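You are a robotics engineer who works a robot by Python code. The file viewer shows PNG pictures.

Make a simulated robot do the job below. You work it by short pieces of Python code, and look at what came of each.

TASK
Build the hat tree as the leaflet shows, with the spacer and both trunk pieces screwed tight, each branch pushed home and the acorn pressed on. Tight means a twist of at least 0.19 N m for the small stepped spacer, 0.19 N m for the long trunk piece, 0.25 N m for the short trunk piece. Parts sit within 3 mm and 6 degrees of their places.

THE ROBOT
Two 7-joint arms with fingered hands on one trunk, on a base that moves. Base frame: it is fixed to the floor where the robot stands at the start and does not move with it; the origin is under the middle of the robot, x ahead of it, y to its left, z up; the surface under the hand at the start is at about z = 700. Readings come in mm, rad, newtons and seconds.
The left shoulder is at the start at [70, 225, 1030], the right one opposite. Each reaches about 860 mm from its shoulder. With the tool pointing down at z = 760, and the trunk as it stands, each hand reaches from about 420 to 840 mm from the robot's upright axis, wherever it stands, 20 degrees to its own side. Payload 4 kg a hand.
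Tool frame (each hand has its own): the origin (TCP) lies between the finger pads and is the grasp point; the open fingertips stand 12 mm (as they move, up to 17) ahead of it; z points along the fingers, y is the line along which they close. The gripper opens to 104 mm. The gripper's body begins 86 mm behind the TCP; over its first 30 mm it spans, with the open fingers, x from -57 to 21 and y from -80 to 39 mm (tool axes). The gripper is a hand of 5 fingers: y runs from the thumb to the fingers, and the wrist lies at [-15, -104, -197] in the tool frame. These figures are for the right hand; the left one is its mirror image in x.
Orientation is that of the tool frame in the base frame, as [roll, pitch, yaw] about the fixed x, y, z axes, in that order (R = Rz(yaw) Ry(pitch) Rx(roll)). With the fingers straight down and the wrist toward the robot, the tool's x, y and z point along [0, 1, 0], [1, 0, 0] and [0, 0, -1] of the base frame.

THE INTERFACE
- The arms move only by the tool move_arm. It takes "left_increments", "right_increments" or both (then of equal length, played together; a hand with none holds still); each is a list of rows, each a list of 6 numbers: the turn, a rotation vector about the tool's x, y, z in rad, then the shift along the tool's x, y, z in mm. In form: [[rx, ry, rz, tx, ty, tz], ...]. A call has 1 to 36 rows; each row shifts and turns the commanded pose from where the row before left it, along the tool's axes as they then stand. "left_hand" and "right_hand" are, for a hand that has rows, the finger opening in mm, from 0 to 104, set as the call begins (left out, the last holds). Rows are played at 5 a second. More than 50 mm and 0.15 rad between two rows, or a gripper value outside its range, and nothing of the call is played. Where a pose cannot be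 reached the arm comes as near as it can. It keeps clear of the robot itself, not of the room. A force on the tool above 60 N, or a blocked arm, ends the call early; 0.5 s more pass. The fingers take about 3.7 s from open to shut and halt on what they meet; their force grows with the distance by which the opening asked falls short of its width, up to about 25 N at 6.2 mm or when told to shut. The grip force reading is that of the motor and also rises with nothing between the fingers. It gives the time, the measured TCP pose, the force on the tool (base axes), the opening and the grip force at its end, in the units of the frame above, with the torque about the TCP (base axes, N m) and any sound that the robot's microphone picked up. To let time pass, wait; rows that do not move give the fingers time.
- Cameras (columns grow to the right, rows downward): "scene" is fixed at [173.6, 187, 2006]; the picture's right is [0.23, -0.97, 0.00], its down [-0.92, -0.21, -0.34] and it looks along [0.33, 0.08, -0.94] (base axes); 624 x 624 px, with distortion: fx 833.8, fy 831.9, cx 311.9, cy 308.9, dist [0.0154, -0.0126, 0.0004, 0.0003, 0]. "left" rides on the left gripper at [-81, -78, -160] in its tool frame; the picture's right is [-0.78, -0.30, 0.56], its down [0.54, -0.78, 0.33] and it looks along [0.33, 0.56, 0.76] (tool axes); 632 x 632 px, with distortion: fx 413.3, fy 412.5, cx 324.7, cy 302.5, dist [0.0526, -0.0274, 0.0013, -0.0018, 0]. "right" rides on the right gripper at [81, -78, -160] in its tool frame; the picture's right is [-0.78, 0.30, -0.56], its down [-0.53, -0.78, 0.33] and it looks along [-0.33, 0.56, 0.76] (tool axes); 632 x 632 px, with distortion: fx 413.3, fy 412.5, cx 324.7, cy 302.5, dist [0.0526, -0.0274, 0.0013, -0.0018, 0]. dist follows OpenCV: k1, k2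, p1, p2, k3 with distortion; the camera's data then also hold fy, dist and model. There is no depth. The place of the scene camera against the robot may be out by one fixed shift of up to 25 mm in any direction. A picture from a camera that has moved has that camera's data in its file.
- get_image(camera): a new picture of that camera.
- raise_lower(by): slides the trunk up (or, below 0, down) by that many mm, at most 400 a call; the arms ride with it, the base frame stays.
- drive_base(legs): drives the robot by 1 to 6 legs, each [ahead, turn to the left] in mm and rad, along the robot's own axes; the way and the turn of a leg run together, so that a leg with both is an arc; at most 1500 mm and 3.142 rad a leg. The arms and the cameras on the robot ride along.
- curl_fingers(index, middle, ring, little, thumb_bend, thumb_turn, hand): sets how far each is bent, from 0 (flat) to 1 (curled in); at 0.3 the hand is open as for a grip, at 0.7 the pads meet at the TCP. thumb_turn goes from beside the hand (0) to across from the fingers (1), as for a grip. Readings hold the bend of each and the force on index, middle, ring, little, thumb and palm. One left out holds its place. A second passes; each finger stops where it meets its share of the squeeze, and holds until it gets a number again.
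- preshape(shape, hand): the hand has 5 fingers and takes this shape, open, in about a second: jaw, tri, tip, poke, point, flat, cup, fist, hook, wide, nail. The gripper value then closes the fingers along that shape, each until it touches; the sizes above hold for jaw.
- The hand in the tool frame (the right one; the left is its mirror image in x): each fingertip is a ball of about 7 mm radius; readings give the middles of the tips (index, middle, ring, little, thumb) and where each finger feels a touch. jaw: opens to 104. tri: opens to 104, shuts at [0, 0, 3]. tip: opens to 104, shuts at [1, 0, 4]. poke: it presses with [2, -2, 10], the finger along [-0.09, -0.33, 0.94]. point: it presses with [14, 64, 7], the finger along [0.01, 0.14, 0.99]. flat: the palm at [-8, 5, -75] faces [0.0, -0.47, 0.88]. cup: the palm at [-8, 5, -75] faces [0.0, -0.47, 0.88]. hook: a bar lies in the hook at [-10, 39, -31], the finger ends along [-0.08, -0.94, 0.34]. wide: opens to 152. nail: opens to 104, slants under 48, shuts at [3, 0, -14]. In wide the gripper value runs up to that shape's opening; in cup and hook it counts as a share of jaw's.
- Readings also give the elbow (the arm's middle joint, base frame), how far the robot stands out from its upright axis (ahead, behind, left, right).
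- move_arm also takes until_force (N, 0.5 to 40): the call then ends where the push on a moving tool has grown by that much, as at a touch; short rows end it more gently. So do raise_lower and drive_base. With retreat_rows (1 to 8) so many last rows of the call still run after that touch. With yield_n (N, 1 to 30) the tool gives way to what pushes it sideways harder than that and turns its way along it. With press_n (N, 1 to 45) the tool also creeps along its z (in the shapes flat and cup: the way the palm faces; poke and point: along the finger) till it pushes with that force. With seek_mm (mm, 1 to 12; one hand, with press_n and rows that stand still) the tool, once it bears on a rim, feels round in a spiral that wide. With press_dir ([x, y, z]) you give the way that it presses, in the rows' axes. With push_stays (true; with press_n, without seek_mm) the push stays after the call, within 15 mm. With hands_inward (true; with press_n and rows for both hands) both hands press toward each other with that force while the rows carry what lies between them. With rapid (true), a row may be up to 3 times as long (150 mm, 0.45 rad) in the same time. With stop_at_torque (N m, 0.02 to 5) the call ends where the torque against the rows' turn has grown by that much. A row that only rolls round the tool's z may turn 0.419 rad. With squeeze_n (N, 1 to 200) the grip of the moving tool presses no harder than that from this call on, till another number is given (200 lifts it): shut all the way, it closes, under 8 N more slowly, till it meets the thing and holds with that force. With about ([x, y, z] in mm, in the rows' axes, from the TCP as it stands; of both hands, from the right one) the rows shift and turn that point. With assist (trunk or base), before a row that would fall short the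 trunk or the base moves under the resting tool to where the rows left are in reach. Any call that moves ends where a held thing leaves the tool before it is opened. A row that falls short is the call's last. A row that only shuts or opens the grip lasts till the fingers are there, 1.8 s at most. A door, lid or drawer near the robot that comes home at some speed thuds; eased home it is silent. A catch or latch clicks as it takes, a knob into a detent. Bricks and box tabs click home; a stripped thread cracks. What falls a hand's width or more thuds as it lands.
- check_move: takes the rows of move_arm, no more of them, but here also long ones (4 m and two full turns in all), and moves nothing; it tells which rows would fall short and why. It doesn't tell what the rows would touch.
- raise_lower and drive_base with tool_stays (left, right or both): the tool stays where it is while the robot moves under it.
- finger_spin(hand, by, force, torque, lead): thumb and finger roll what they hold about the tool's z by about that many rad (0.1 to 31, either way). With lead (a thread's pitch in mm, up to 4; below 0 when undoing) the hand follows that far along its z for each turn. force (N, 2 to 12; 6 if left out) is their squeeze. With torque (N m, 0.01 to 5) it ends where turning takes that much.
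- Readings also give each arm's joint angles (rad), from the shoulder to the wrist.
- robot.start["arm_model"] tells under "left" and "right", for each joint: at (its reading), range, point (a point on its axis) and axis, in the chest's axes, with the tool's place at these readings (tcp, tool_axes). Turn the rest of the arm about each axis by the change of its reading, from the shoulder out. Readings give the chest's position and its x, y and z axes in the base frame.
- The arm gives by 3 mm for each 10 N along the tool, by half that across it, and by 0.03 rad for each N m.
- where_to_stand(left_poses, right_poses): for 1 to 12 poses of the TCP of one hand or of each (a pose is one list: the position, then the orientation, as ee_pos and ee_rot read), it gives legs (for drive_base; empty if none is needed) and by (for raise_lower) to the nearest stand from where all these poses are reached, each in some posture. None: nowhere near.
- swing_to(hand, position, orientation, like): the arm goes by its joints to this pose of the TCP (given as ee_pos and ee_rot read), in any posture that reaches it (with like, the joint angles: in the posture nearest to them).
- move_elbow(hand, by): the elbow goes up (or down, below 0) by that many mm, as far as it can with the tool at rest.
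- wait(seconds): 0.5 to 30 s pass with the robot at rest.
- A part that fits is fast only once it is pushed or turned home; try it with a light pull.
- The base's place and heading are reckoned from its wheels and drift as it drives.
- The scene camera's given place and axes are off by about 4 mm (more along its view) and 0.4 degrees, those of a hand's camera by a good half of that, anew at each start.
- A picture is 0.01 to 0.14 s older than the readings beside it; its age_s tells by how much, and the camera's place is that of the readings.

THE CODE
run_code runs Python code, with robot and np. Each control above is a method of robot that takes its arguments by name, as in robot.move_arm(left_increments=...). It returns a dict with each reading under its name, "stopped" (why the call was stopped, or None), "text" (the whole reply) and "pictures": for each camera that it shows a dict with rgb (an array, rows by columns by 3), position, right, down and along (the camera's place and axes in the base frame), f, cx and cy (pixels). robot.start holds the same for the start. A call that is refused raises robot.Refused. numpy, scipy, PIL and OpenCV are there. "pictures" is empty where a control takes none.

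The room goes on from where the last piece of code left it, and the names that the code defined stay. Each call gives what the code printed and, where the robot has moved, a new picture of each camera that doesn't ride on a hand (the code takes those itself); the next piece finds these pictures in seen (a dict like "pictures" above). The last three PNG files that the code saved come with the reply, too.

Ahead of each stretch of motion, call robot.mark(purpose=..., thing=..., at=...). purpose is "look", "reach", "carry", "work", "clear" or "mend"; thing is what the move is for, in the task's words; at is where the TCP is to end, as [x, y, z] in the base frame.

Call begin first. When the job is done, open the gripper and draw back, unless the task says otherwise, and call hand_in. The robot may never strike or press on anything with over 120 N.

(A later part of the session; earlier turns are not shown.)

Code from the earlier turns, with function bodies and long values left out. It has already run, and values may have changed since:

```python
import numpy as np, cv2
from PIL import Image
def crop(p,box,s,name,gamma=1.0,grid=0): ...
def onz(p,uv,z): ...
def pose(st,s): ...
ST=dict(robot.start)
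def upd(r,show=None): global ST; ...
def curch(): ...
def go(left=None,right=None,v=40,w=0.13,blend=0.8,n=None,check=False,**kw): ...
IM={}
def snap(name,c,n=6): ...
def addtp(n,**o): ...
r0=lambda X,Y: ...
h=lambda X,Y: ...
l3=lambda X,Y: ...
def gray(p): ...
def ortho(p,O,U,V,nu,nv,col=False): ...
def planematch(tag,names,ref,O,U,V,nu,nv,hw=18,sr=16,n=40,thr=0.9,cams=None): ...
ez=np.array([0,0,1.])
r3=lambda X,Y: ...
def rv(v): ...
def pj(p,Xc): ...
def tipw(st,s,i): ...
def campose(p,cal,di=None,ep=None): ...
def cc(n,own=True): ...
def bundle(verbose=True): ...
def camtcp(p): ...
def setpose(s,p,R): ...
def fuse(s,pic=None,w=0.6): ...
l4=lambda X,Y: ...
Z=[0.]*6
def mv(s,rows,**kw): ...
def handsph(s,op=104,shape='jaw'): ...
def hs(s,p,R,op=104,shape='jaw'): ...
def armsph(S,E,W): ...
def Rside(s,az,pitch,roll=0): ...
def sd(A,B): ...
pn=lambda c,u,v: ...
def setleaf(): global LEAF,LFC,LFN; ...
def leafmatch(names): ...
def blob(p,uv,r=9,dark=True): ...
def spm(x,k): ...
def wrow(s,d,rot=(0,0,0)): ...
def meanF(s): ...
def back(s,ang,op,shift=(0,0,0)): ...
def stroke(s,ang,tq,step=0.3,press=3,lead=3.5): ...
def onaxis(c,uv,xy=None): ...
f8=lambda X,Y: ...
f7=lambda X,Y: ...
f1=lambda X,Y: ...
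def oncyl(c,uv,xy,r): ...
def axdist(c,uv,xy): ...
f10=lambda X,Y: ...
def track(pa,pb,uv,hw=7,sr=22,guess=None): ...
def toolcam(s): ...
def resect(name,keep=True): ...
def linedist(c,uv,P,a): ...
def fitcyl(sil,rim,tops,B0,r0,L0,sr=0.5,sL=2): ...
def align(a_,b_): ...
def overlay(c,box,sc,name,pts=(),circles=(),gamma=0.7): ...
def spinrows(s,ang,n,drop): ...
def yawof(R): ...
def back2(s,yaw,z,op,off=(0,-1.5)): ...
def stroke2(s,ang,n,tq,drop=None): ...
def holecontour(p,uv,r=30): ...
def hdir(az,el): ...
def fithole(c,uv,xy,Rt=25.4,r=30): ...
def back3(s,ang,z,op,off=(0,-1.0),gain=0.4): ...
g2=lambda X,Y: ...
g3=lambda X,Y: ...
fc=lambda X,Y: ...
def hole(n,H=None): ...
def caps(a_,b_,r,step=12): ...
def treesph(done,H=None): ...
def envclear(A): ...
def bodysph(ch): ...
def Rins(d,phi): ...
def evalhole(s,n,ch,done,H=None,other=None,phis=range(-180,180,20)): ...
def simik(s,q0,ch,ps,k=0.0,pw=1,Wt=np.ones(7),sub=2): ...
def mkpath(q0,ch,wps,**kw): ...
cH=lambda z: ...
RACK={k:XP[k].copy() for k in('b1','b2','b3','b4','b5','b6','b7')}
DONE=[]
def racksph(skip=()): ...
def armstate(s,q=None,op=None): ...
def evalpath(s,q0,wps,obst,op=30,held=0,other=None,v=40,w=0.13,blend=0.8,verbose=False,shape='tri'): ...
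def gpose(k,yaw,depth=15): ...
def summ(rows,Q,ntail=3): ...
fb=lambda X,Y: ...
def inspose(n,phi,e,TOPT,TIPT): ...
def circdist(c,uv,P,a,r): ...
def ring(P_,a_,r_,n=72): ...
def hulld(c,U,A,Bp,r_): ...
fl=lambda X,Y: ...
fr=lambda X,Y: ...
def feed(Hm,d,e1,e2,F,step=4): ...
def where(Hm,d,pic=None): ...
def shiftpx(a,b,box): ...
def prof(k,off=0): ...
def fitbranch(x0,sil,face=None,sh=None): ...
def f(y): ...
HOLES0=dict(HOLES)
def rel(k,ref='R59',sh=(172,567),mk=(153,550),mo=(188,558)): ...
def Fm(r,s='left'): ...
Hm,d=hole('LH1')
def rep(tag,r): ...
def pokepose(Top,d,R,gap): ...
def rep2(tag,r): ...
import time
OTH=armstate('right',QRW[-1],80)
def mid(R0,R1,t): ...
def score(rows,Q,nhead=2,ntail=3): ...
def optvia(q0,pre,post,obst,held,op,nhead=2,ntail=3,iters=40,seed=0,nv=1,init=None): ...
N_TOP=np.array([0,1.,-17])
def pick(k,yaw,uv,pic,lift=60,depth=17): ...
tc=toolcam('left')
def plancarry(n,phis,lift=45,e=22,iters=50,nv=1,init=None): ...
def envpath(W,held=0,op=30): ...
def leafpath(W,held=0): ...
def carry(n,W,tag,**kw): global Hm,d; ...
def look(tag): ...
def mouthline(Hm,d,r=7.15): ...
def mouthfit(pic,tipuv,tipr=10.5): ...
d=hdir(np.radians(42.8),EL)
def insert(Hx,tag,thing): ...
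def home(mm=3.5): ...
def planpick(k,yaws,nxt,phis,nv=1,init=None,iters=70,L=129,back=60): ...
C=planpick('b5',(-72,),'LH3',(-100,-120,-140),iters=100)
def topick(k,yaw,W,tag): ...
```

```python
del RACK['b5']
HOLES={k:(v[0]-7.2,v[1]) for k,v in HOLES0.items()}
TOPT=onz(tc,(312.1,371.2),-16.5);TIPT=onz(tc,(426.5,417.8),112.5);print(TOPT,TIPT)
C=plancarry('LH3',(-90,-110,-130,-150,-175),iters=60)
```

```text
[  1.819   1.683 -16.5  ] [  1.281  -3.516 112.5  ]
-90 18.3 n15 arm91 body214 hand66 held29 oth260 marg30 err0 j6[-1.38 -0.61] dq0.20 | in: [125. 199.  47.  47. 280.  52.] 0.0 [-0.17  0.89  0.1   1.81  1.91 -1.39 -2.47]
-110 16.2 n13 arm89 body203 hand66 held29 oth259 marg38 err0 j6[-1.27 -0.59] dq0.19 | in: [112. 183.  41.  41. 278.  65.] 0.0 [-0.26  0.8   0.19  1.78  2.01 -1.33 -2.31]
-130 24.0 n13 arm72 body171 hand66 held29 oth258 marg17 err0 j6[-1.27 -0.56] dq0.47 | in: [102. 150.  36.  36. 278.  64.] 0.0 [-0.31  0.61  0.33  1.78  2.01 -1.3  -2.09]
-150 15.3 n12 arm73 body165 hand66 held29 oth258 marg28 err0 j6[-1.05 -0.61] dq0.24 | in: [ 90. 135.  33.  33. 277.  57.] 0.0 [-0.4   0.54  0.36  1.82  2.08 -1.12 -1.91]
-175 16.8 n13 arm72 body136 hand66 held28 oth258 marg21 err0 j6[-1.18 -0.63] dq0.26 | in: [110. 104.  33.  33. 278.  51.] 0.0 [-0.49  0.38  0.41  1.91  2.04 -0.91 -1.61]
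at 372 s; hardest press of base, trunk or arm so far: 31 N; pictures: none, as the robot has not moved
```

```python
W=C[-110][1];print(envpath(W,112));assert min(envpath(W,112))>15
carry('LH3',W,'80')
Hx=mouthfit('L80',np.array([426.5,417.8]));print(Hx-Hm)
```

```text
[39, 63, 59, 53, 70, 109, 150, 191, 233, 250, 227, 232, 239]
left p [ 559.7  216.5 1134.7] rot [2.735, -0.781, -0.332] F [0.1, 0.2, 0.0] T [-0.03, 0.04, -0.01] open 8.9 ff [6.1, 8.4, 0.0, 0.0, 12.3, 0.1] 
   q [-0.578, 1.129, 0.278, 1.869, 2.374, -1.117, -2.473] elb [243.9, 498.2, 1316.0]
   t 375.6 chest [126.6, -12.5, 1439.2] stopped None ['left_touch: [[-5.0, 6.7, 4.3], [6.7, 9.1, 4.4], -, -, [1.1, -6.8, 3.0]]', "left joints allow a turn about the tool's z of: [2.618, -2.793]", 'hardest press of base, trunk or arm so far: 31 N', 'stops so far: 1']
   err left [ 2.486 -1.297 -2.46 ] [ 0.004  0.002 -0.003]
lf {'L80': 9}
L80 9 [ 0.1 -0.2  0.2 -0.1 -1.7 -0.3]
e 16.7 lat [ 0.4  0.7 -0.2] Fax 0.1 Flat [ 0.1  0.2 -0. ]
shift px [0.  0.6] res 0.85 n 302 => az 131.5 z 1049.5 tip edge r 9.9
mouth in tool [  1.  -4. 129.] e 16.5 lat(tool) [ 0.2 -0.2 -0. ] angle 0.4
[ 0.064  0.528 -0.391]
at 376 s; hardest press of base, trunk or arm so far: 31 N; pictures: scene, a.png, b.png
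```

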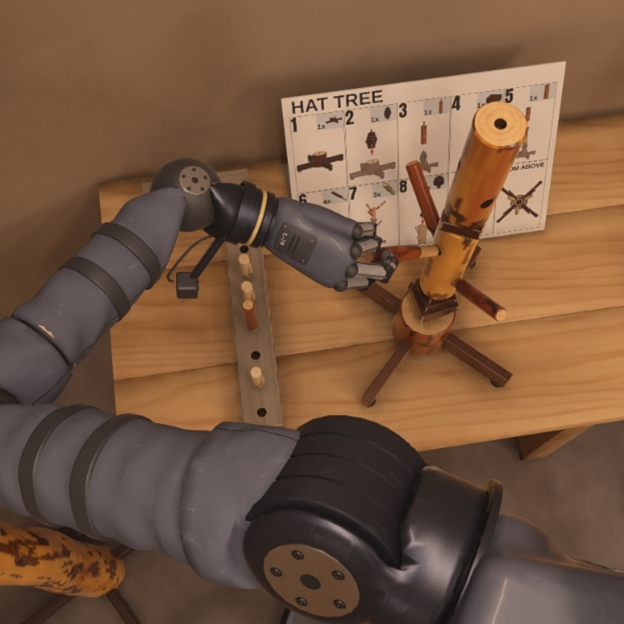

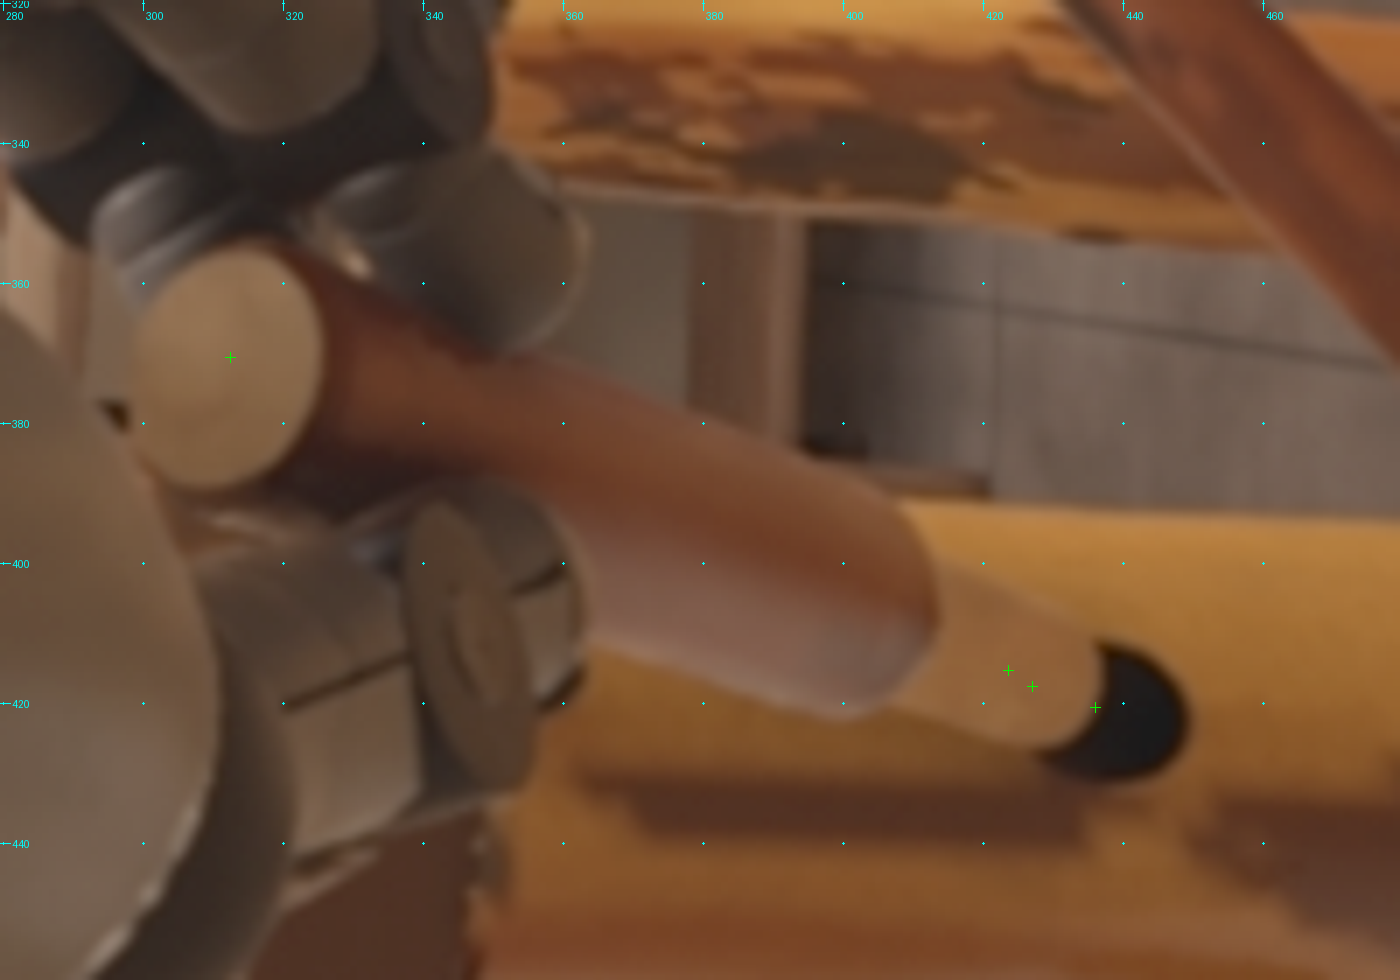

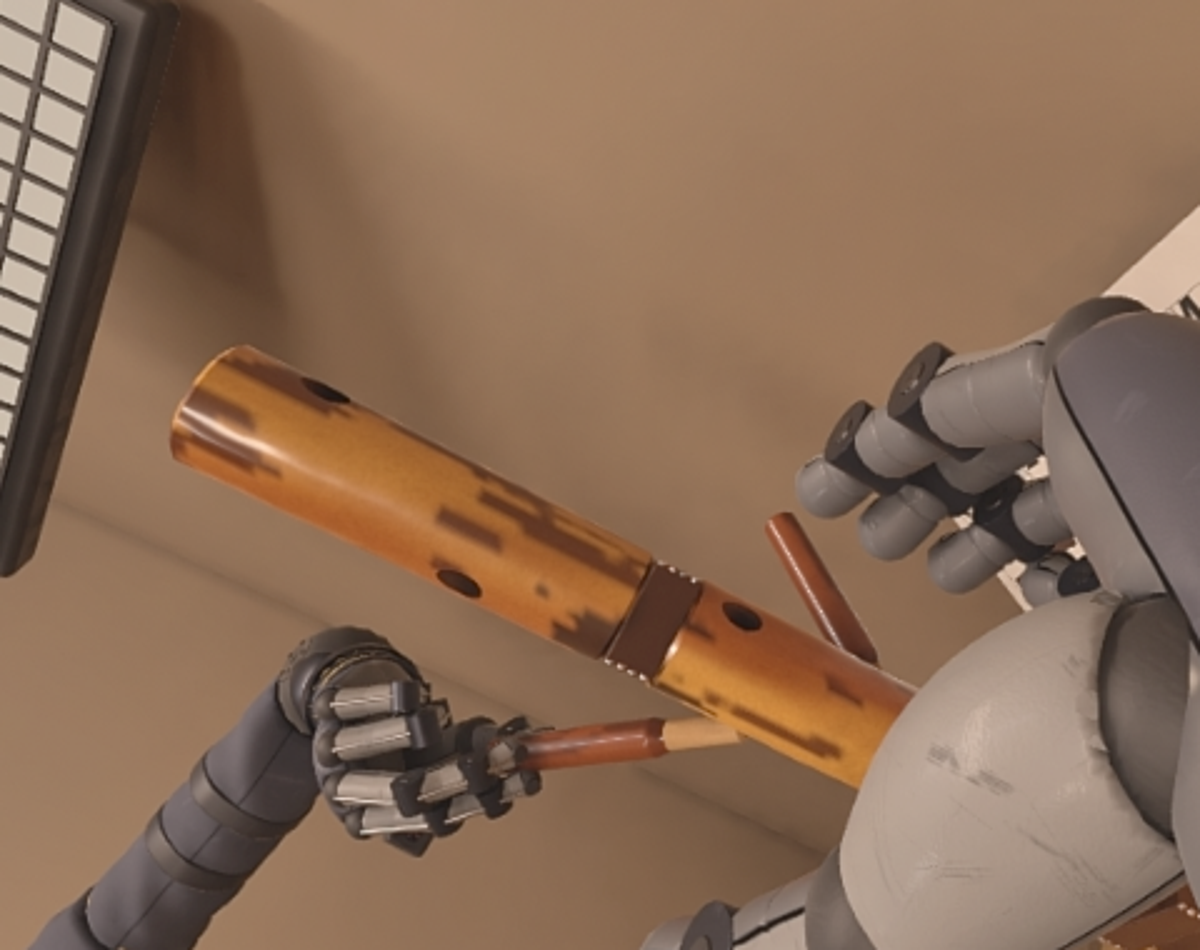

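```python
TIPT=onz(tc,(427.4,417.3),112.5)
r=insert(Hx,'81','long branch')
if where(Hm,d,IM['L81'])<-21: home();snap('L82','left',4);where(Hm,d,IM['L82'])
```

```text
left p [ 577.3  193.9 1106.8] rot [2.72, -0.794, -0.322] F [0.3, 0.6, 0.2] T [0.03, 0.0, 0.03] open 8.8 ff [6.6, 9.7, 0.1, 0.0, 12.6, 0.0] 
   q [-0.361, 1.089, 0.038, 1.796, 2.332, -1.084, -2.501] elb [265.3, 488.1, 1288.8]
   t 378.7 chest [127.8, -11.7, 1440.4] stopped stopped in row 12 (left hand): the force on the tool changed by as much as was asked; the commanded pose now lies on the row's line, as far along as the tool got ['left_touch: [[-5.0, 6.6, 4.2], [7.0, 8.2, 3.5], -, -, [0.9, -6.9, 2.8]]', "left joints allow a turn about the tool's z of: [3.316, -2.793]", 'hardest press of base, trunk or arm so far: 31 N', 'stops so far: 1', "stopped in row 12 (left hand): the force on the tool changed by as much as was asked; the commanded pose now lies on the row's line, as far along as the tool got"]
lf {'L81': 8}
L81 8 [-0.  -0.7  0.6 -2.1 -1.9 -1.3]
e -22.9 lat [-1.2  0.6 -1.4] Fax 0.3 Flat [ 0.5  0.4 -0. ]
e -23.0 lat [-1.1  0.7 -1.4] Fax 0.3 Flat [ 0.5  0.4 -0. ]
F (5.2, array([0.2, 0.2, 0. ])) moved 1.5 [6.7, 9.9, 0.0, 0.0, 13.0, 0.1] []
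e -23.1 lat [-1.2  0.9 -1.6] Fax 4.3 Flat [0.9 0.2 0.5]
at 380 s; hardest press of base, trunk or arm so far: 31 N; pictures: scene, a.png, b.png
```

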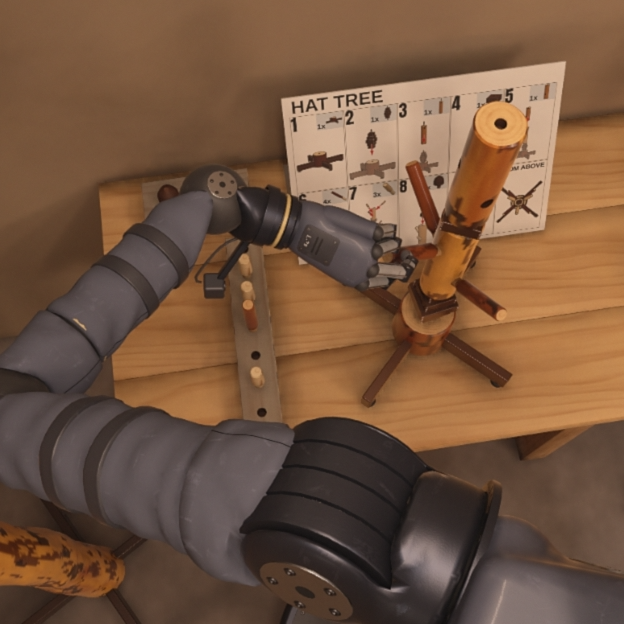

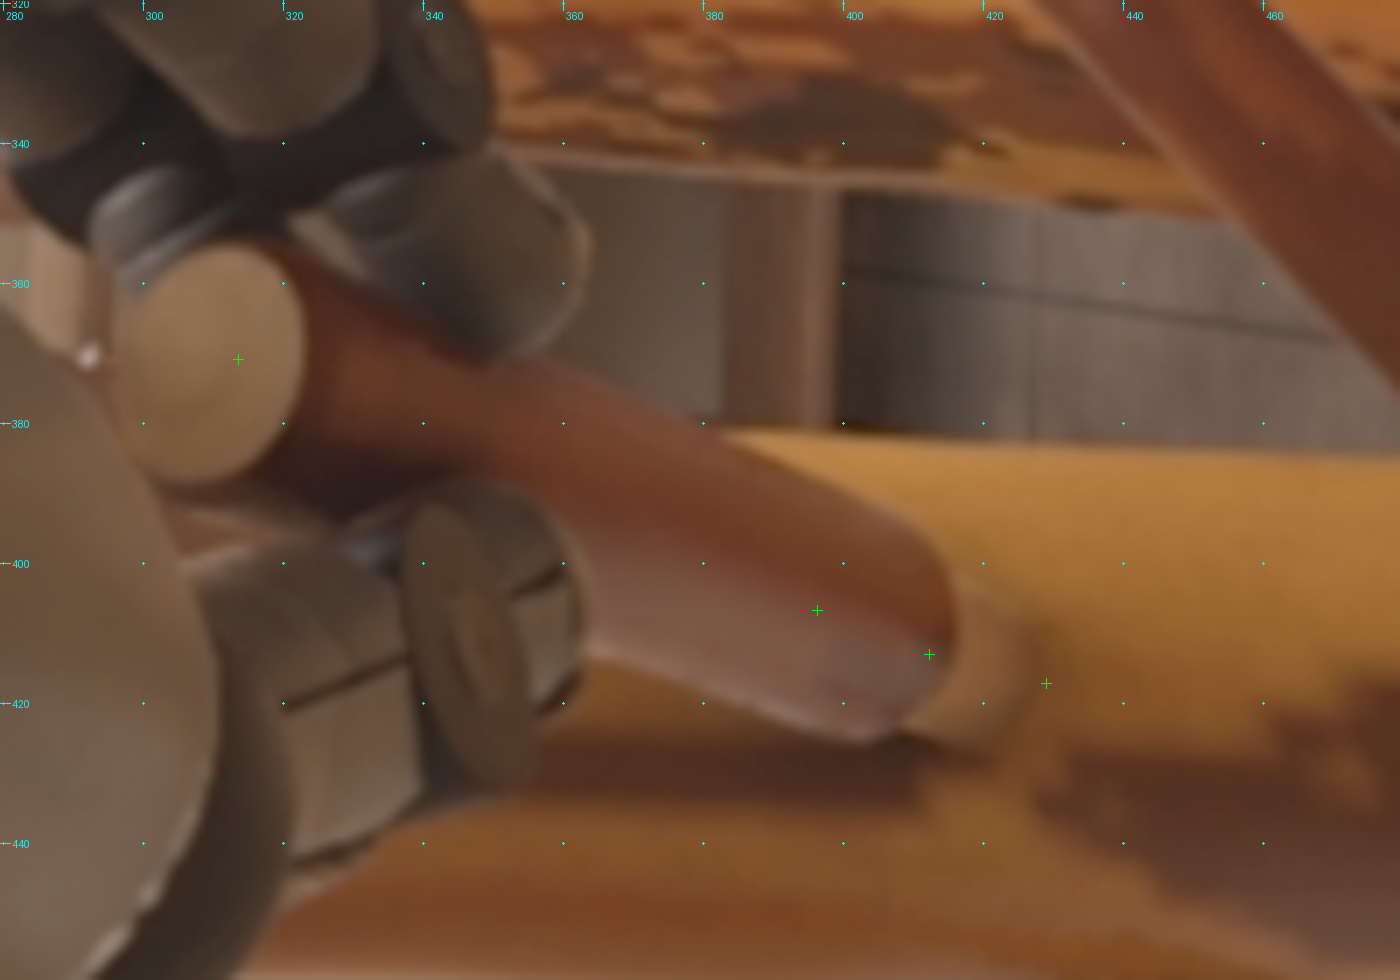

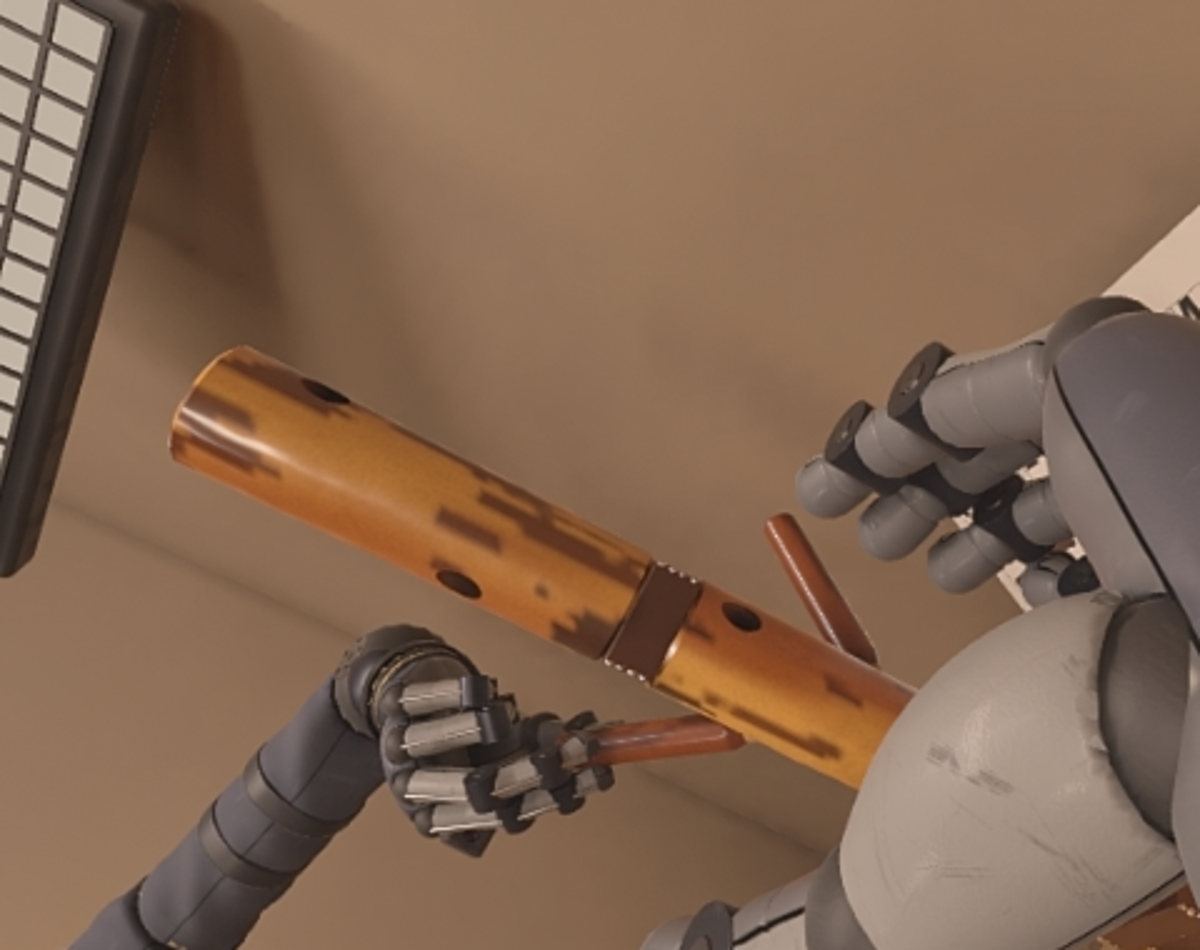

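```python
DONE.append('LH3');ch=curch()
print(evalhole('left','LH4',ch,DONE,other=OTH))
C=planpick('b4',(-95,-80,-65),'LH4',(),iters=70)
tipL=N_TOP+[0,0,129]
def trycarry(q,g,n,ph,tip,ob,inits,iters=100,lift=110):
    return min((optvia(q,[(g[0]+[0,0,lift],g[1])],[inspose(n,ph,62,N_TOP,tip),inspose(n,ph,22,N_TOP,tip),inspose(n,ph,-28,N_TOP,tip)],ob,tip[2],14,nhead=3,ntail=4,iters=iters,nv=len(i_),init=i_) for i_ in inits),key=lambda A:A[0])
g=gpose('b4',-80,17);ob=np.vstack([treesph(DONE),racksph(['b4'])]);qg=evalpath('left',C[-80][3][-1],[g],ob)[1][-1]
for ph in (-80,-50,-20,10):
    A=trycarry(qg,g,'LH4',ph,tipL,ob,[[[-160,-40,120,0,0,0],[-150,-80,130,0,0,0]]]);print(ph,round(A[0],1),summ(A[2],A[3],4),A[3][-1].round(2),A[2][-1,7].round(),[w_[0].round().tolist() for w_ in A[1][1:3]])
```

```text
[(62, -40, 130, 0, 46), (60, -20, 130, 0, 52), (58, 0, 130, 0, 57), (55, -60, 130, 0, 39), (52, 20, 130, 0, 60), (33, -80, 140, 0, 33)]
b4 -95 15.2 n12 arm110 body200 hand8 held8 oth295 marg60 err0 j6[-1.41 -1.13] dq0.20 [9, 21, 24, 41, 64, 85, 109, 131, 130, 102, 70, 59]
   down [ 156.  192.   31.   31.  999.   56.    0. 1207.] [ 0.27  0.75 -0.34  0.6   1.63 -1.32 -2.26]
b4 -80 16.0 n13 arm94 body193 hand8 held8 oth295 marg53 err0 j6[-1.31 -1.13] dq0.21 [9, 22, 28, 36, 56, 76, 98, 112, 132, 142, 108, 74, 63]
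   down [ 177.  184.   36.   36.  999.   72.    0. 1199.] [ 0.11  0.75 -0.18  0.76  1.64 -1.19 -2.03]
b4 -65 16.9 n14 arm84 body178 hand8 held8 oth295 marg53 err0 j6[-1.27 -1.04] dq0.20 [9, 21, 24, 40, 64, 94, 120, 141, 148, 136, 120, 102, 72, 61]
   down [ 189.  175.   32.   32.  999.   87.    1. 1193.] [-0.04  0.73 -0.04  0.91  1.64 -1.05 -1.79]
-80 63.7 n28 arm18 body170 hand-4 held0 oth65 marg0 err0 j6[-2.01 -1.01] dq0.27 [ 1.55  0.11 -2.04  1.05  1.32 -1.94  1.39] 1423.0 [[519.0, 136.0, 1129.0], [600.0, 36.0, 1148.0]]
-50 37.5 n28 arm33 body186 hand41 held29 oth91 marg16 err0 j6[-1.84 -1.18] dq0.24 [ 1.58  0.27 -1.94  1.22  1.35 -1.74  0.99] 1436.0 [[417.0, 253.0, 1140.0], [512.0, 1.0, 1293.0]]
-20 42.8 n26 arm17 body186 hand24 held14 oth133 marg18 err0 j6[-1.82 -1.14] dq0.26 [ 1.46  0.4  -1.66  1.22  1.36 -1.67  0.47] 1405.0 [[482.0, 274.0, 1131.0], [501.0, 74.0, 1284.0]]
10 46.9 n28 arm12 body186 hand18 held8 oth114 marg17 err0 j6[-1.84 -1.19] dq0.26 [ 1.41  0.4  -1.56  1.04  1.58 -1.66 -0.11] 1391.0 [[628.0, 252.0, 1150.0], [421.0, 112.0, 1211.0]]
at 380 s; hardest press of base, trunk or arm so far: 31 N; pictures: none, as the robot has not moved
```

```python
topick('b4',-80,C[-80][1],'83')
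```

```text
[265, 244, 243, 254, 264, 256, 253, 257, 221, 186, 151, 113, 101]
left p [572.9 383.  863.2] rot [3.141, -0.001, 0.178] F [0.9, 0.2, 0.0] T [-0.02, -0.02, 0.02] open 37.8 ff [0.0, 0.0, 0.1, 0.0, 0.0, 0.1] 
   q [0.044, 0.944, -0.41, 0.988, 1.915, -1.065, -1.908] elb [320.7, 443.7, 1237.2]
   t 385.2 chest [127.5, -13.2, 1440.2] stopped None ["left joints allow a turn about the tool's z of: [1.571, -0.873]", 'hardest press of base, trunk or arm so far: 31 N', 'stops so far: 1']
   err left [ 1.071 -2.303  0.2  ] [-0.    -0.001  0.003]
lf {'L83': 14}
L83 14 [-0.1 -0.6 -0.3  1.3  0.2 -0.8]
at 385 s; hardest press of base, trunk or arm so far: 31 N; pictures: scene, a.png, b.png
```

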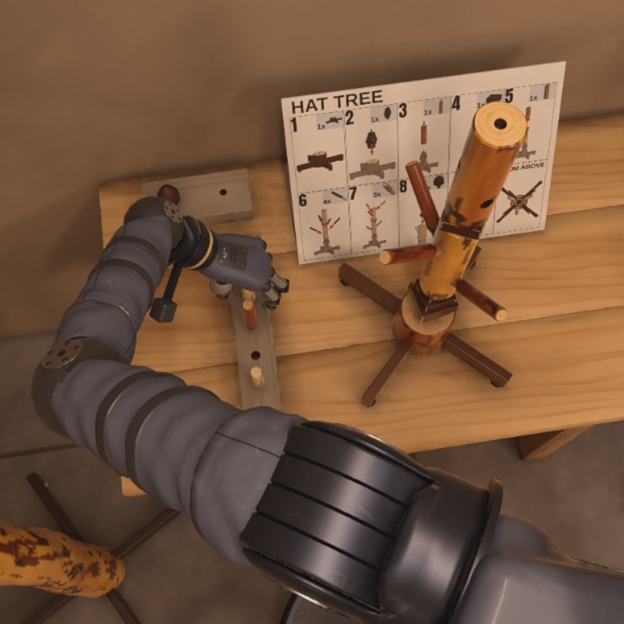

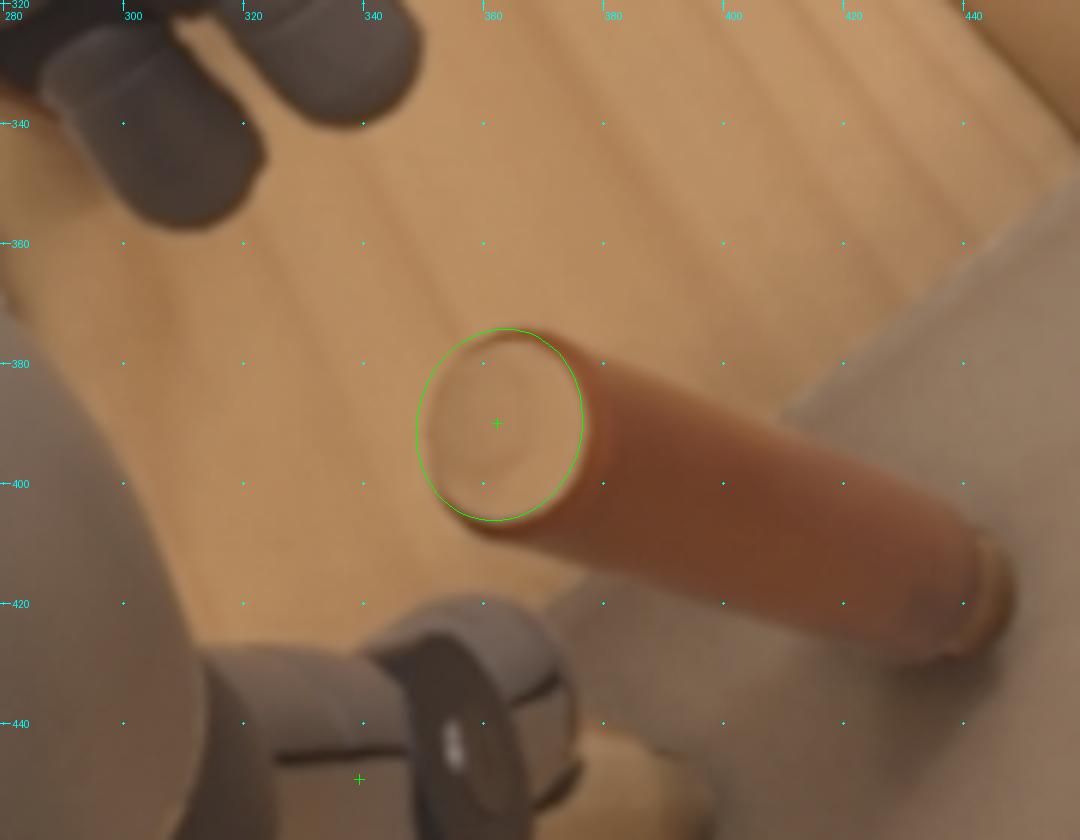

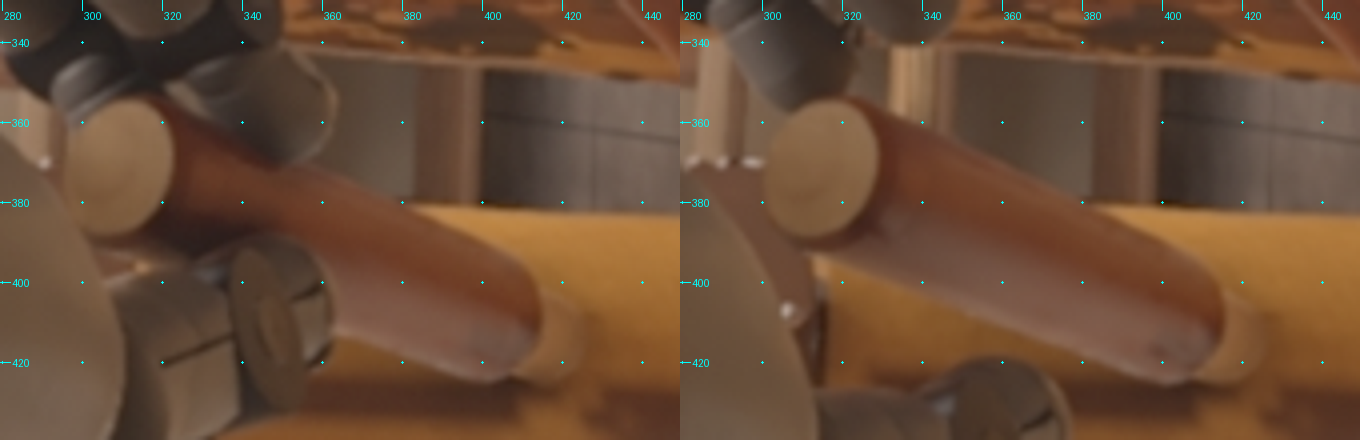

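```python
pick('b4',-80,(364,391),'L83',lift=70)
```

```text
top [571.1 386.  842. ] [-0.8  0.7  0. ]
in tool [-1.9 -2.7 21.7]
left p [571.4 385.8 824.5] rot [-3.141, 0.0, 0.178] F [0.0, 0.2, -0.4] T [0.02, 0.0, 0.0] open 12.7 ff [3.6, 4.6, 0.0, 0.0, 7.3, 0.0] 
   q [0.131, 0.834, -0.426, 0.773, 1.881, -1.094, -2.039] elb [337.6, 418.7, 1215.0]
   t 387.8 chest [127.8, -13.2, 1440.2] stopped None ['left_mean force: [0.12, -0.17, 0.31]', 'left_touch: [[-4.3, 7.2, 3.6], [6.7, 7.5, 2.2], -, -, [1.4, -9.5, 3.7]]', 'right_mean force: [-0.02, -0.03, 0.31]', "left joints allow a turn about the tool's z of: [1.222, -0.873]", 'hardest press of base, trunk or arm so far: 31 N', 'stops so far: 1']
[[-8.5, 10.0, 3.4], [8.0, 11.6, 3.8], [24.3, -8.0, -61.0], [34.4, -7.7, -65.7], [-0.2, -14.4, 1.5]]
left p [571.1 386.5 893.5] rot [-3.14, -0.002, 0.178] F [-0.4, -0.6, 0.1] T [-0.03, -0.01, -0.01] open 11.5 ff [3.9, 4.5, 0.0, 0.0, 7.2, 0.0] 
   q [-0.035, 1.033, -0.386, 1.127, 1.955, -1.038, -1.838] elb [310.0, 465.8, 1264.6]
   t 389.2 chest [127.1, -12.5, 1441.3] stopped None ['left_touch: [[-5.6, 6.0, 4.5], [6.7, 6.9, 3.7], -, -, [-0.3, -8.8, 3.2]]', "left joints allow a turn about the tool's z of: [1.745, -0.873]", 'hardest press of base, trunk or arm so far: 31 N', 'stops so far: 1']
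[[-8.4, 10.0, 4.4], [8.8, 10.6, 4.6], [24.7, -4.9, -64.8], [37.1, -5.6, -69.2], [-0.9, -13.4, 2.4]]
at 389 s; hardest press of base, trunk or arm so far: 31 N; pictures: scene, a.png
```

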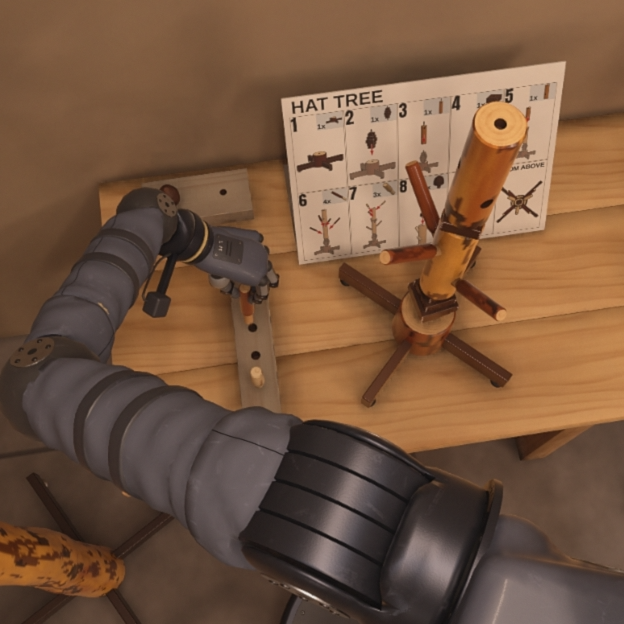

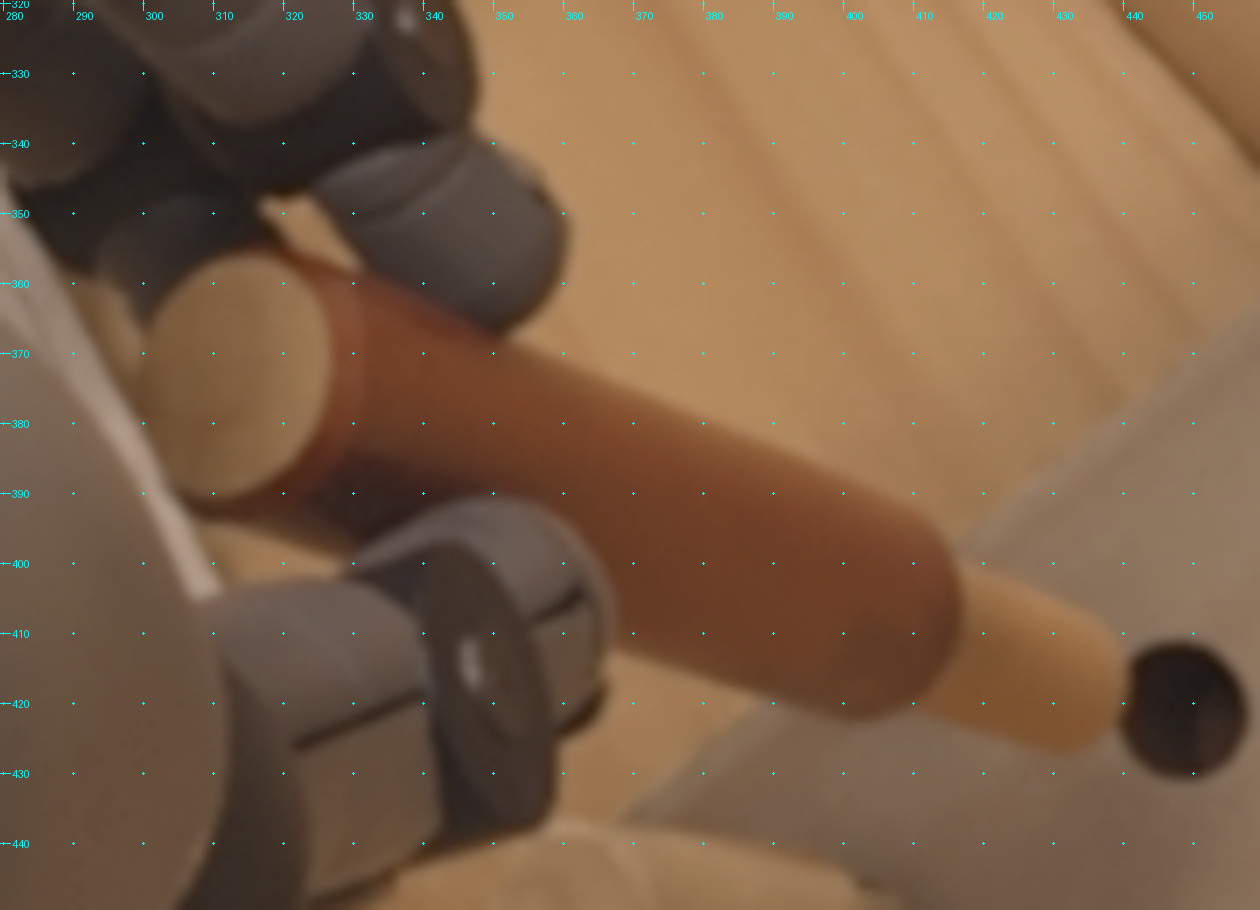

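```python
del RACK['b4']
TOPT=onz(tc,(313.2,373),-17.2);TIPT=onz(tc,(430.8,417.4),111.8);print(TOPT,TIPT)
def score(rows,Q,nhead=2,ntail=3):
    c=min(rows[:,0].min()-20,rows[:,1].min()+10,rows[nhead:-ntail,2].min(),rows[nhead:-ntail,3].min()+8,rows[:,4].min())
    return len(rows)+max(0,35-c)*0.5+max(0,18-rows[2:,5].min())*0.4+rows[:,6].max()*2+max(0,np.abs(np.diff(Q,axis=0)).max()-0.25)*30+np.abs(np.diff(Q,axis=0)).sum()*0.5
q=np.array(ST['left_joint angles']);p,R=pose(ST,'left');ob=np.vstack([treesph(DONE),racksph()]);C={};t0=time.time()
for ph in (-55,-40,-25):
    post=[inspose('LH4',ph,e_,TOPT,TIPT) for e_ in (55,22,-28)]
    A=min((optvia(q,[(p+[0,0,50],R)],post,ob,TIPT[2],14,nhead=3,ntail=4,iters=130,nv=2,init=[[-170,-40,120,0,0,0],[-170,-110,170,0,0,0]],seed=s_) for s_ in range(2)),key=lambda A:A[0]);C[ph]=A
    print(ph,round(A[0],1),summ(A[2],A[3],4),A[3][-1].round(2),[w_[0].round().tolist() for w_ in A[1][1:4]]);evalpath('left',q,A[1],ob,op=14,held=112,other=OTH,verbose=True)
print(time.time()-t0)
```

```text
[  1.167   0.25  -17.2  ] [ -1.739  -4.724 111.8  ]
-55 43.6 n29 arm39 body176 hand20 held24 oth79 marg20 err0 j6[-1.80 -1.00] dq0.24 [ 1.6   0.23 -2.01  1.23  1.35 -1.74  1.08] [[504.0, 246.0, 1114.0], [513.0, -8.0, 1349.0], [745.0, 12.0, 1199.0]]
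  arm  136  111   98   94   97  101  104  104   95   93   99  113  127  134  138  142  146  145  140  133  125  117  109  102   95   85   69   46   39
 body  220  230  238  244  248  250  248  245  243  230  210  192  182  176  178  189  209  233  241  239  235  231  225  218  210  202  205  213  215
 hand  100  136  131   94   61   34   20   35   50   53   44   45   55   71   92  117  124  109   95   85   81   79   79   83   92  100   84   55   45
 held   30   50   83  104  129   99   76   62   53   50   56   69   95  108  121  138  140  121   99   78   59   42   30   24   26   30   14  -13  -22
other  327  327  327  327  327  327  327  322  304  286  268  254  245  241  239  225  215  206  200  182  164  150  142  140  141  138  120   88   79
 marg   90   86   91   84   69   56   44   35   30   26   24   23   23   22   21   21   21   21   21   22   22   22   22   22   21   20   22   25   26
  err    0    0    0    0    0    0    0    0    0    0    0    0    0    0    0    0    0    0    0    0    0    0    0    0    0    0    0    0    0
 elbz 1274 1303 1332 1357 1375 1379 1368 1346 1331 1317 1309 1309 1318 1336 1361 1391 1416 1431 1444 1456 1465 1473 1477 1477 1471 1458 1450 1444 1442
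q [ 1.6   0.23 -2.01  1.23  1.35 -1.74  1.08]
-40 47.1 n25 arm40 body162 hand32 held14 oth102 marg0 err0 j6[-2.00 -0.89] dq0.26 [ 1.62  0.31 -1.98  1.28  1.41 -1.62  0.86] [[469.0, 217.0, 977.0], [498.0, 26.0, 1236.0], [744.0, 12.0, 1199.0]]
  arm  136  112  101  100   94   60   51   71   56   47   46   46   43   43   52   64   75   81   84   87   88   86   70   47   40
 body  220  230  236  238  237  227  192  171  163  162  172  187  209  230  232  231  231  228  224  219  212  207  212  219  221
 hand  100  132  133  100   62   38   32   37   46   47   46   56   61   68   77   79   65   58   61   67   78   94   82   53   43
 held   30   48   63   55   63   82  108  132  112  101   99  106  116  126  132  130  107   81   54   27   14   26   15  -13  -21
other  327  327  327  327  327  326  297  273  252  234  214  194  178  169  161  156  146  126  115  117  128  141  138  111  102
 marg   90   87   97   79   64   53   44   39   32   16    3    4    1    0    1    4   10   15   19   24   27   31   34   37   38
  err    0    0    0    0    0    0    0    0    0    0    0    0    0    0    0    0    0    0    0    0    0    0    0    0    0
 elbz 1273 1300 1323 1331 1321 1298 1268 1251 1237 1229 1231 1269 1298 1331 1368 1405 1434 1453 1465 1471 1471 1466 1459 1452 1448
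q [ 1.62  0.31 -1.98  1.28  1.41 -1.62  0.86]
-25 47.5 n24 arm20 body215 hand0 held17 oth128 marg18 err0 j6[-1.82 -1.01] dq0.21 [ 1.49  0.4  -1.72  1.28  1.33 -1.66  0.58] [[510.0, 206.0, 1169.0], [501.0, 68.0, 1248.0], [744.0, 12.0, 1200.0]]
  arm  136  112  101   98  100  103  108  117  120   94   66   48   44   44   47   45   47   48   51   55   57   45   25   20
 body  220  230  237  242  245  247  247  246  245  243  241  239  238  238  239  240  239  236  231  224  215  218  225  227
 hand  100  135  133  100   66   34   12   13   27   42   19    3    0    1    1   14   29   45   55   74   92   80   51   41
 held   30   49   84  101  127   94   66   50   54   71   94  103  109  104   82   63   52   40   22   17   27   15  -13  -21
other  327  327  327  327  327  327  327  325  309  288  263  241  222  203  181  160  143  132  129  130  137  139  135  128
 marg   90   86   89   92   83   75   68   62   51   42   34   28   24   21   19   18   18   19   21   23   25   29   33   35
  err    0    0    0    0    0    0    0    0    0    0    0    0    0    0    0    0    0    0    0    0    0    0    0    0
 elbz 1273 1302 1326 1345 1357 1361 1357 1348 1338 1324 1310 1304 1306 1316 1333 1352 1371 1390 1407 1420 1427 1422 1413 1412
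q [ 1.49  0.4  -1.72  1.28  1.33 -1.66  0.58]
41.99297523498535
at 389 s; hardest press of base, trunk or arm so far: 31 N; pictures: none, as the robot has not moved
```

```python
def score(rows,Q,nhead=2,ntail=3):
    pen=max(0,65-rows[:,0].min())*.4+max(0,65-rows[nhead:-ntail,0].min())*.2+max(0,45-rows[:,1].min())*.4+max(0,42-rows[nhead:-ntail,2].min())*.4+max(0,32-rows[nhead:-ntail,3].min())*.4+max(0,45-rows[:,4].min())*.4
    return len(rows)+pen+max(0,18-rows[2:,5].min())*0.4+rows[:,6].max()*2+max(0,np.abs(np.diff(Q,axis=0)).max()-0.25)*30+np.abs(np.diff(Q,axis=0)).sum()*0.5
def mkinit(pa,pb,P): 
    n=len(P);return [np.r_[np.array(x,float)-(pa+(pb-pa)*(i+1)/(n+1)),0,0,0] for i,x in enumerate(P)]
t0=time.time()
for ph in (-50,-38):
    post=[inspose('LH4',ph,e_,TOPT,TIPT) for e_ in (65,22,-28)];pre=[(p+[0,0,50],R)]
    ini=mkinit(pre[0][0],post[0][0],[(470,250,1100),(480,50,1270),(630,-50,1280)])
    A=min((optvia(q,pre,post,ob,TIPT[2],14,nhead=3,ntail=4,iters=130,nv=3,init=ini,seed=s_) for s_ in range(2)),key=lambda A:A[0]);C[ph]=A
    print(ph,round(A[0],1),summ(A[2],A[3],4),A[3][-1].round(2),[w_[0].round().tolist() for w_ in A[1][1:4]]);evalpath('left',q,A[1],ob,op=14,held=112,other=OTH,verbose=True)
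print(time.time()-t0)
```

```text
-50 58.7 n30 arm51 body69 hand40 held30 oth86 marg1 err0 j6[-1.99 -0.61] dq0.42 [ 1.67  0.23 -2.11  1.25  1.46 -1.63  1.02] [[412.0, 112.0, 1027.0], [432.0, 3.0, 1265.0], [477.0, -47.0, 1284.0]]
  arm  136  112   95   90   91   92   95  110  127  151  162  166  134   94   84  111  159  187  196  195  189  177  164  150  136  122  105   84   60   51
 body  220  229  236  241  245  213  172  134  102   79   69   72   84   98  100  108  122  166  192  191  192  193  194  195  195  194  194  203  211  214
 hand  100  132  134  104   77   53   40   48   73   95   98  110  126  146  156  163  171  168  164  151  129  111  101   93   94  101  104   83   54   44
 held   30   49   66   63   76   99  129  145  149  146  143  143  148  156  166  180  192  197  196  181  149  116   84   55   35   31   35   14  -13  -22
other  327  327  327  327  327  327  321  301  280  256  235  218  203  179  151  127  111  126  157  158  149  134  121  118  121  132  140  125   95   86
 marg   90   87   87   78   61   47   34   24   16   11    5    2    3    5    1    3    6   14   19   22   24   27   28   30   31   32   33   35   38   38
  err    0    0    0    0    0    0    0    0    0    0    0    0    0    0    0    0    0    0    0    0    0    0    0    0    0    0    0    0    0    0
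 elbz 1273 1300 1329 1352 1365 1358 1334 1298 1257 1218 1189 1221 1270 1349 1394 1454 1511 1540 1551 1555 1556 1552 1545 1534 1519 1500 1482 1476 1468 1463
q [ 1.67  0.23 -2.11  1.25  1.46 -1.63  1.02]
-38 50.2 n28 arm38 body178 hand41 held30 oth105 marg7 err0 j6[-1.93 -1.00] dq0.24 [ 1.61  0.32 -1.96  1.28  1.41 -1.62  0.82] [[494.0, 317.0, 1041.0], [465.0, 186.0, 1238.0], [584.0, -47.0, 1337.0]]
  arm  136  111  100   98  100  104  106  108  111  110  114  127  138  142  141  139  141  149  164  169  159  143  126  108   88   68   45   38
 body  220  230  238  243  245  246  248  250  248  225  206  187  178  179  188  204  228  238  227  220  219  217  214  209  205  213  220  222
 hand  100  135  141  115   93   73   52   42   41   55   77   69   55   44   44   49   68   95  123  126  113  106  101  103  104   82   53   43
 held   30   50   73   81  102  134  126  105   94   96  110  124  123  114  101   95   98  101  108  102   80   61   46   41   37   16  -13  -21
other  327  327  327  327  327  327  327  327  327  327  324  313  295  272  252  236  224  211  187  172  159  148  137  137  143  140  114  105
 marg   90   86   94   91   81   72   61   48   38   29   22   17   11    8    7    8    9   10   12   16   22   26   28   30   31   34   38   39
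  err    0    0    0    0    0    0    0    0    0    0    0    0    0    0    0    0    0    0    0    0    0    0    0    0    0    0    0    0
 elbz 1274 1303 1331 1350 1358 1355 1364 1374 1373 1362 1347 1336 1336 1346 1366 1394 1426 1462 1496 1513 1514 1509 1499 1483 1464 1457 1449 1446
q [ 1.61  0.32 -1.96  1.28  1.41 -1.62  0.82]
34.16989779472351
at 389 s; hardest press of base, trunk or arm so far: 31 N; pictures: none, as the robot has not moved
```

```python
W=C[-38][1][:4];W[3]=(W[3][0]+[15,0,-10],W[3][1]);print(envpath(W,112));go(left=W,check=True)
Hm,d=hole('LH4')
robot.mark(purpose='carry',thing='long branch',at=[float(v) for v in C[-38][1][-1][0]])
go(left=W,left_hand=0,squeeze_n=14)
q=np.array(ST['left_joint angles'])
snap('L84','left',4);crop(IM['L84'],(280,320,460,450),7,'a.png',0.7,grid=10)
for ph in (-55,-45,-35):
    post=[inspose('LH4',ph,e_,TOPT,TIPT) for e_ in (65,22,-28)]
    print(ph);evalpath('left',q,post,ob,op=14,held=112,other=OTH,verbose=True)
```

```text
[36, 70, 95, 119, 145, 172, 202, 195, 182, 209, 236, 262, 288, 312, 337, 363, 377, 386, 384, 382, 382]
21 rows: every row is in reach
left fingertips at the last pose, as now bent (base frame): [[604.0, -57.0, 1318.0], [612.0, -42.0, 1323.0], [618.0, -51.0, 1394.0], [623.0, -43.0, 1403.0], [586.0, -44.0, 1329.0]]
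left p [ 595.9  -50.1 1328.7] rot [-2.772, -0.3, 1.155] F [-0.4, -0.8, 0.5] T [-0.01, -0.01, -0.01] open 12.3 ff [5.7, 6.7, 0.1, 0.0, 11.1, 0.0] 
   q [1.908, 0.344, -1.632, 1.791, 1.525, -1.731, 1.154] elb [552.8, 223.3, 1544.9]
   t 393.9 chest [127.5, -11.8, 1440.3] stopped None ['left_touch: [[-5.9, 5.3, 3.6], [5.5, 6.8, 2.6], -, -, [0.8, -9.4, 2.5]]', "left joints allow a turn about the tool's z of: [2.443, -1.571]", 'hardest press of base, trunk or arm so far: 31 N', 'stops so far: 1']
   err left [-3.174 -3.032  2.092] [-0.     0.004 -0.003]
-55
  arm  194  177  159  140  120   99   79   55   46
 body  214  211  208  204  198  194  202  211  213
 hand  131  116  108  105  107  106   84   55   45
 held  105   81   61   47   41   36   14  -13  -22
other  164  153  146  138  140  139  119   88   79
 marg   29   29   29   28   27   25   28   30   31
  err    0    0    0    0    0    0    0    0    0
 elbz 1548 1543 1533 1518 1496 1469 1463 1457 1454
q [ 1.64  0.21 -2.08  1.23  1.41 -1.69  1.09]
-45
  arm  193  175  156  136  117   95   74   51   43
 body  214  213  211  208  203  200  208  216  219
 hand  131  117  109  104  106  105   82   54   44
 held  106   82   62   48   42   37   15  -13  -21
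other  164  153  145  137  138  145  132  103   94
 marg   30   31   32   32   31   30   33   36   37
  err    0    0    0    0    0    0    0    0    0
 elbz 1548 1540 1529 1515 1494 1471 1464 1457 1453
q [ 1.64  0.27 -2.03  1.27  1.42 -1.63  0.94]
-35
  arm  193  173  153  132  112   91   70   48   39
 body  215  214  213  211  208  205  213  221  223
 hand  131  117  109  103  104  104   81   52   42
 held  106   83   63   49   42   37   15  -13  -21
other  164  153  145  135  136  142  141  119  110
 marg   30   33   34   35   35   35   38   42   42
  err    0    0    0    0    0    0    0    0    0
 elbz 1547 1538 1526 1510 1491 1470 1462 1454 1450
q [ 1.63  0.32 -1.98  1.28  1.45 -1.58  0.78]
at 394 s; hardest press of base, trunk or arm so far: 31 N; pictures: scene, a.png
```

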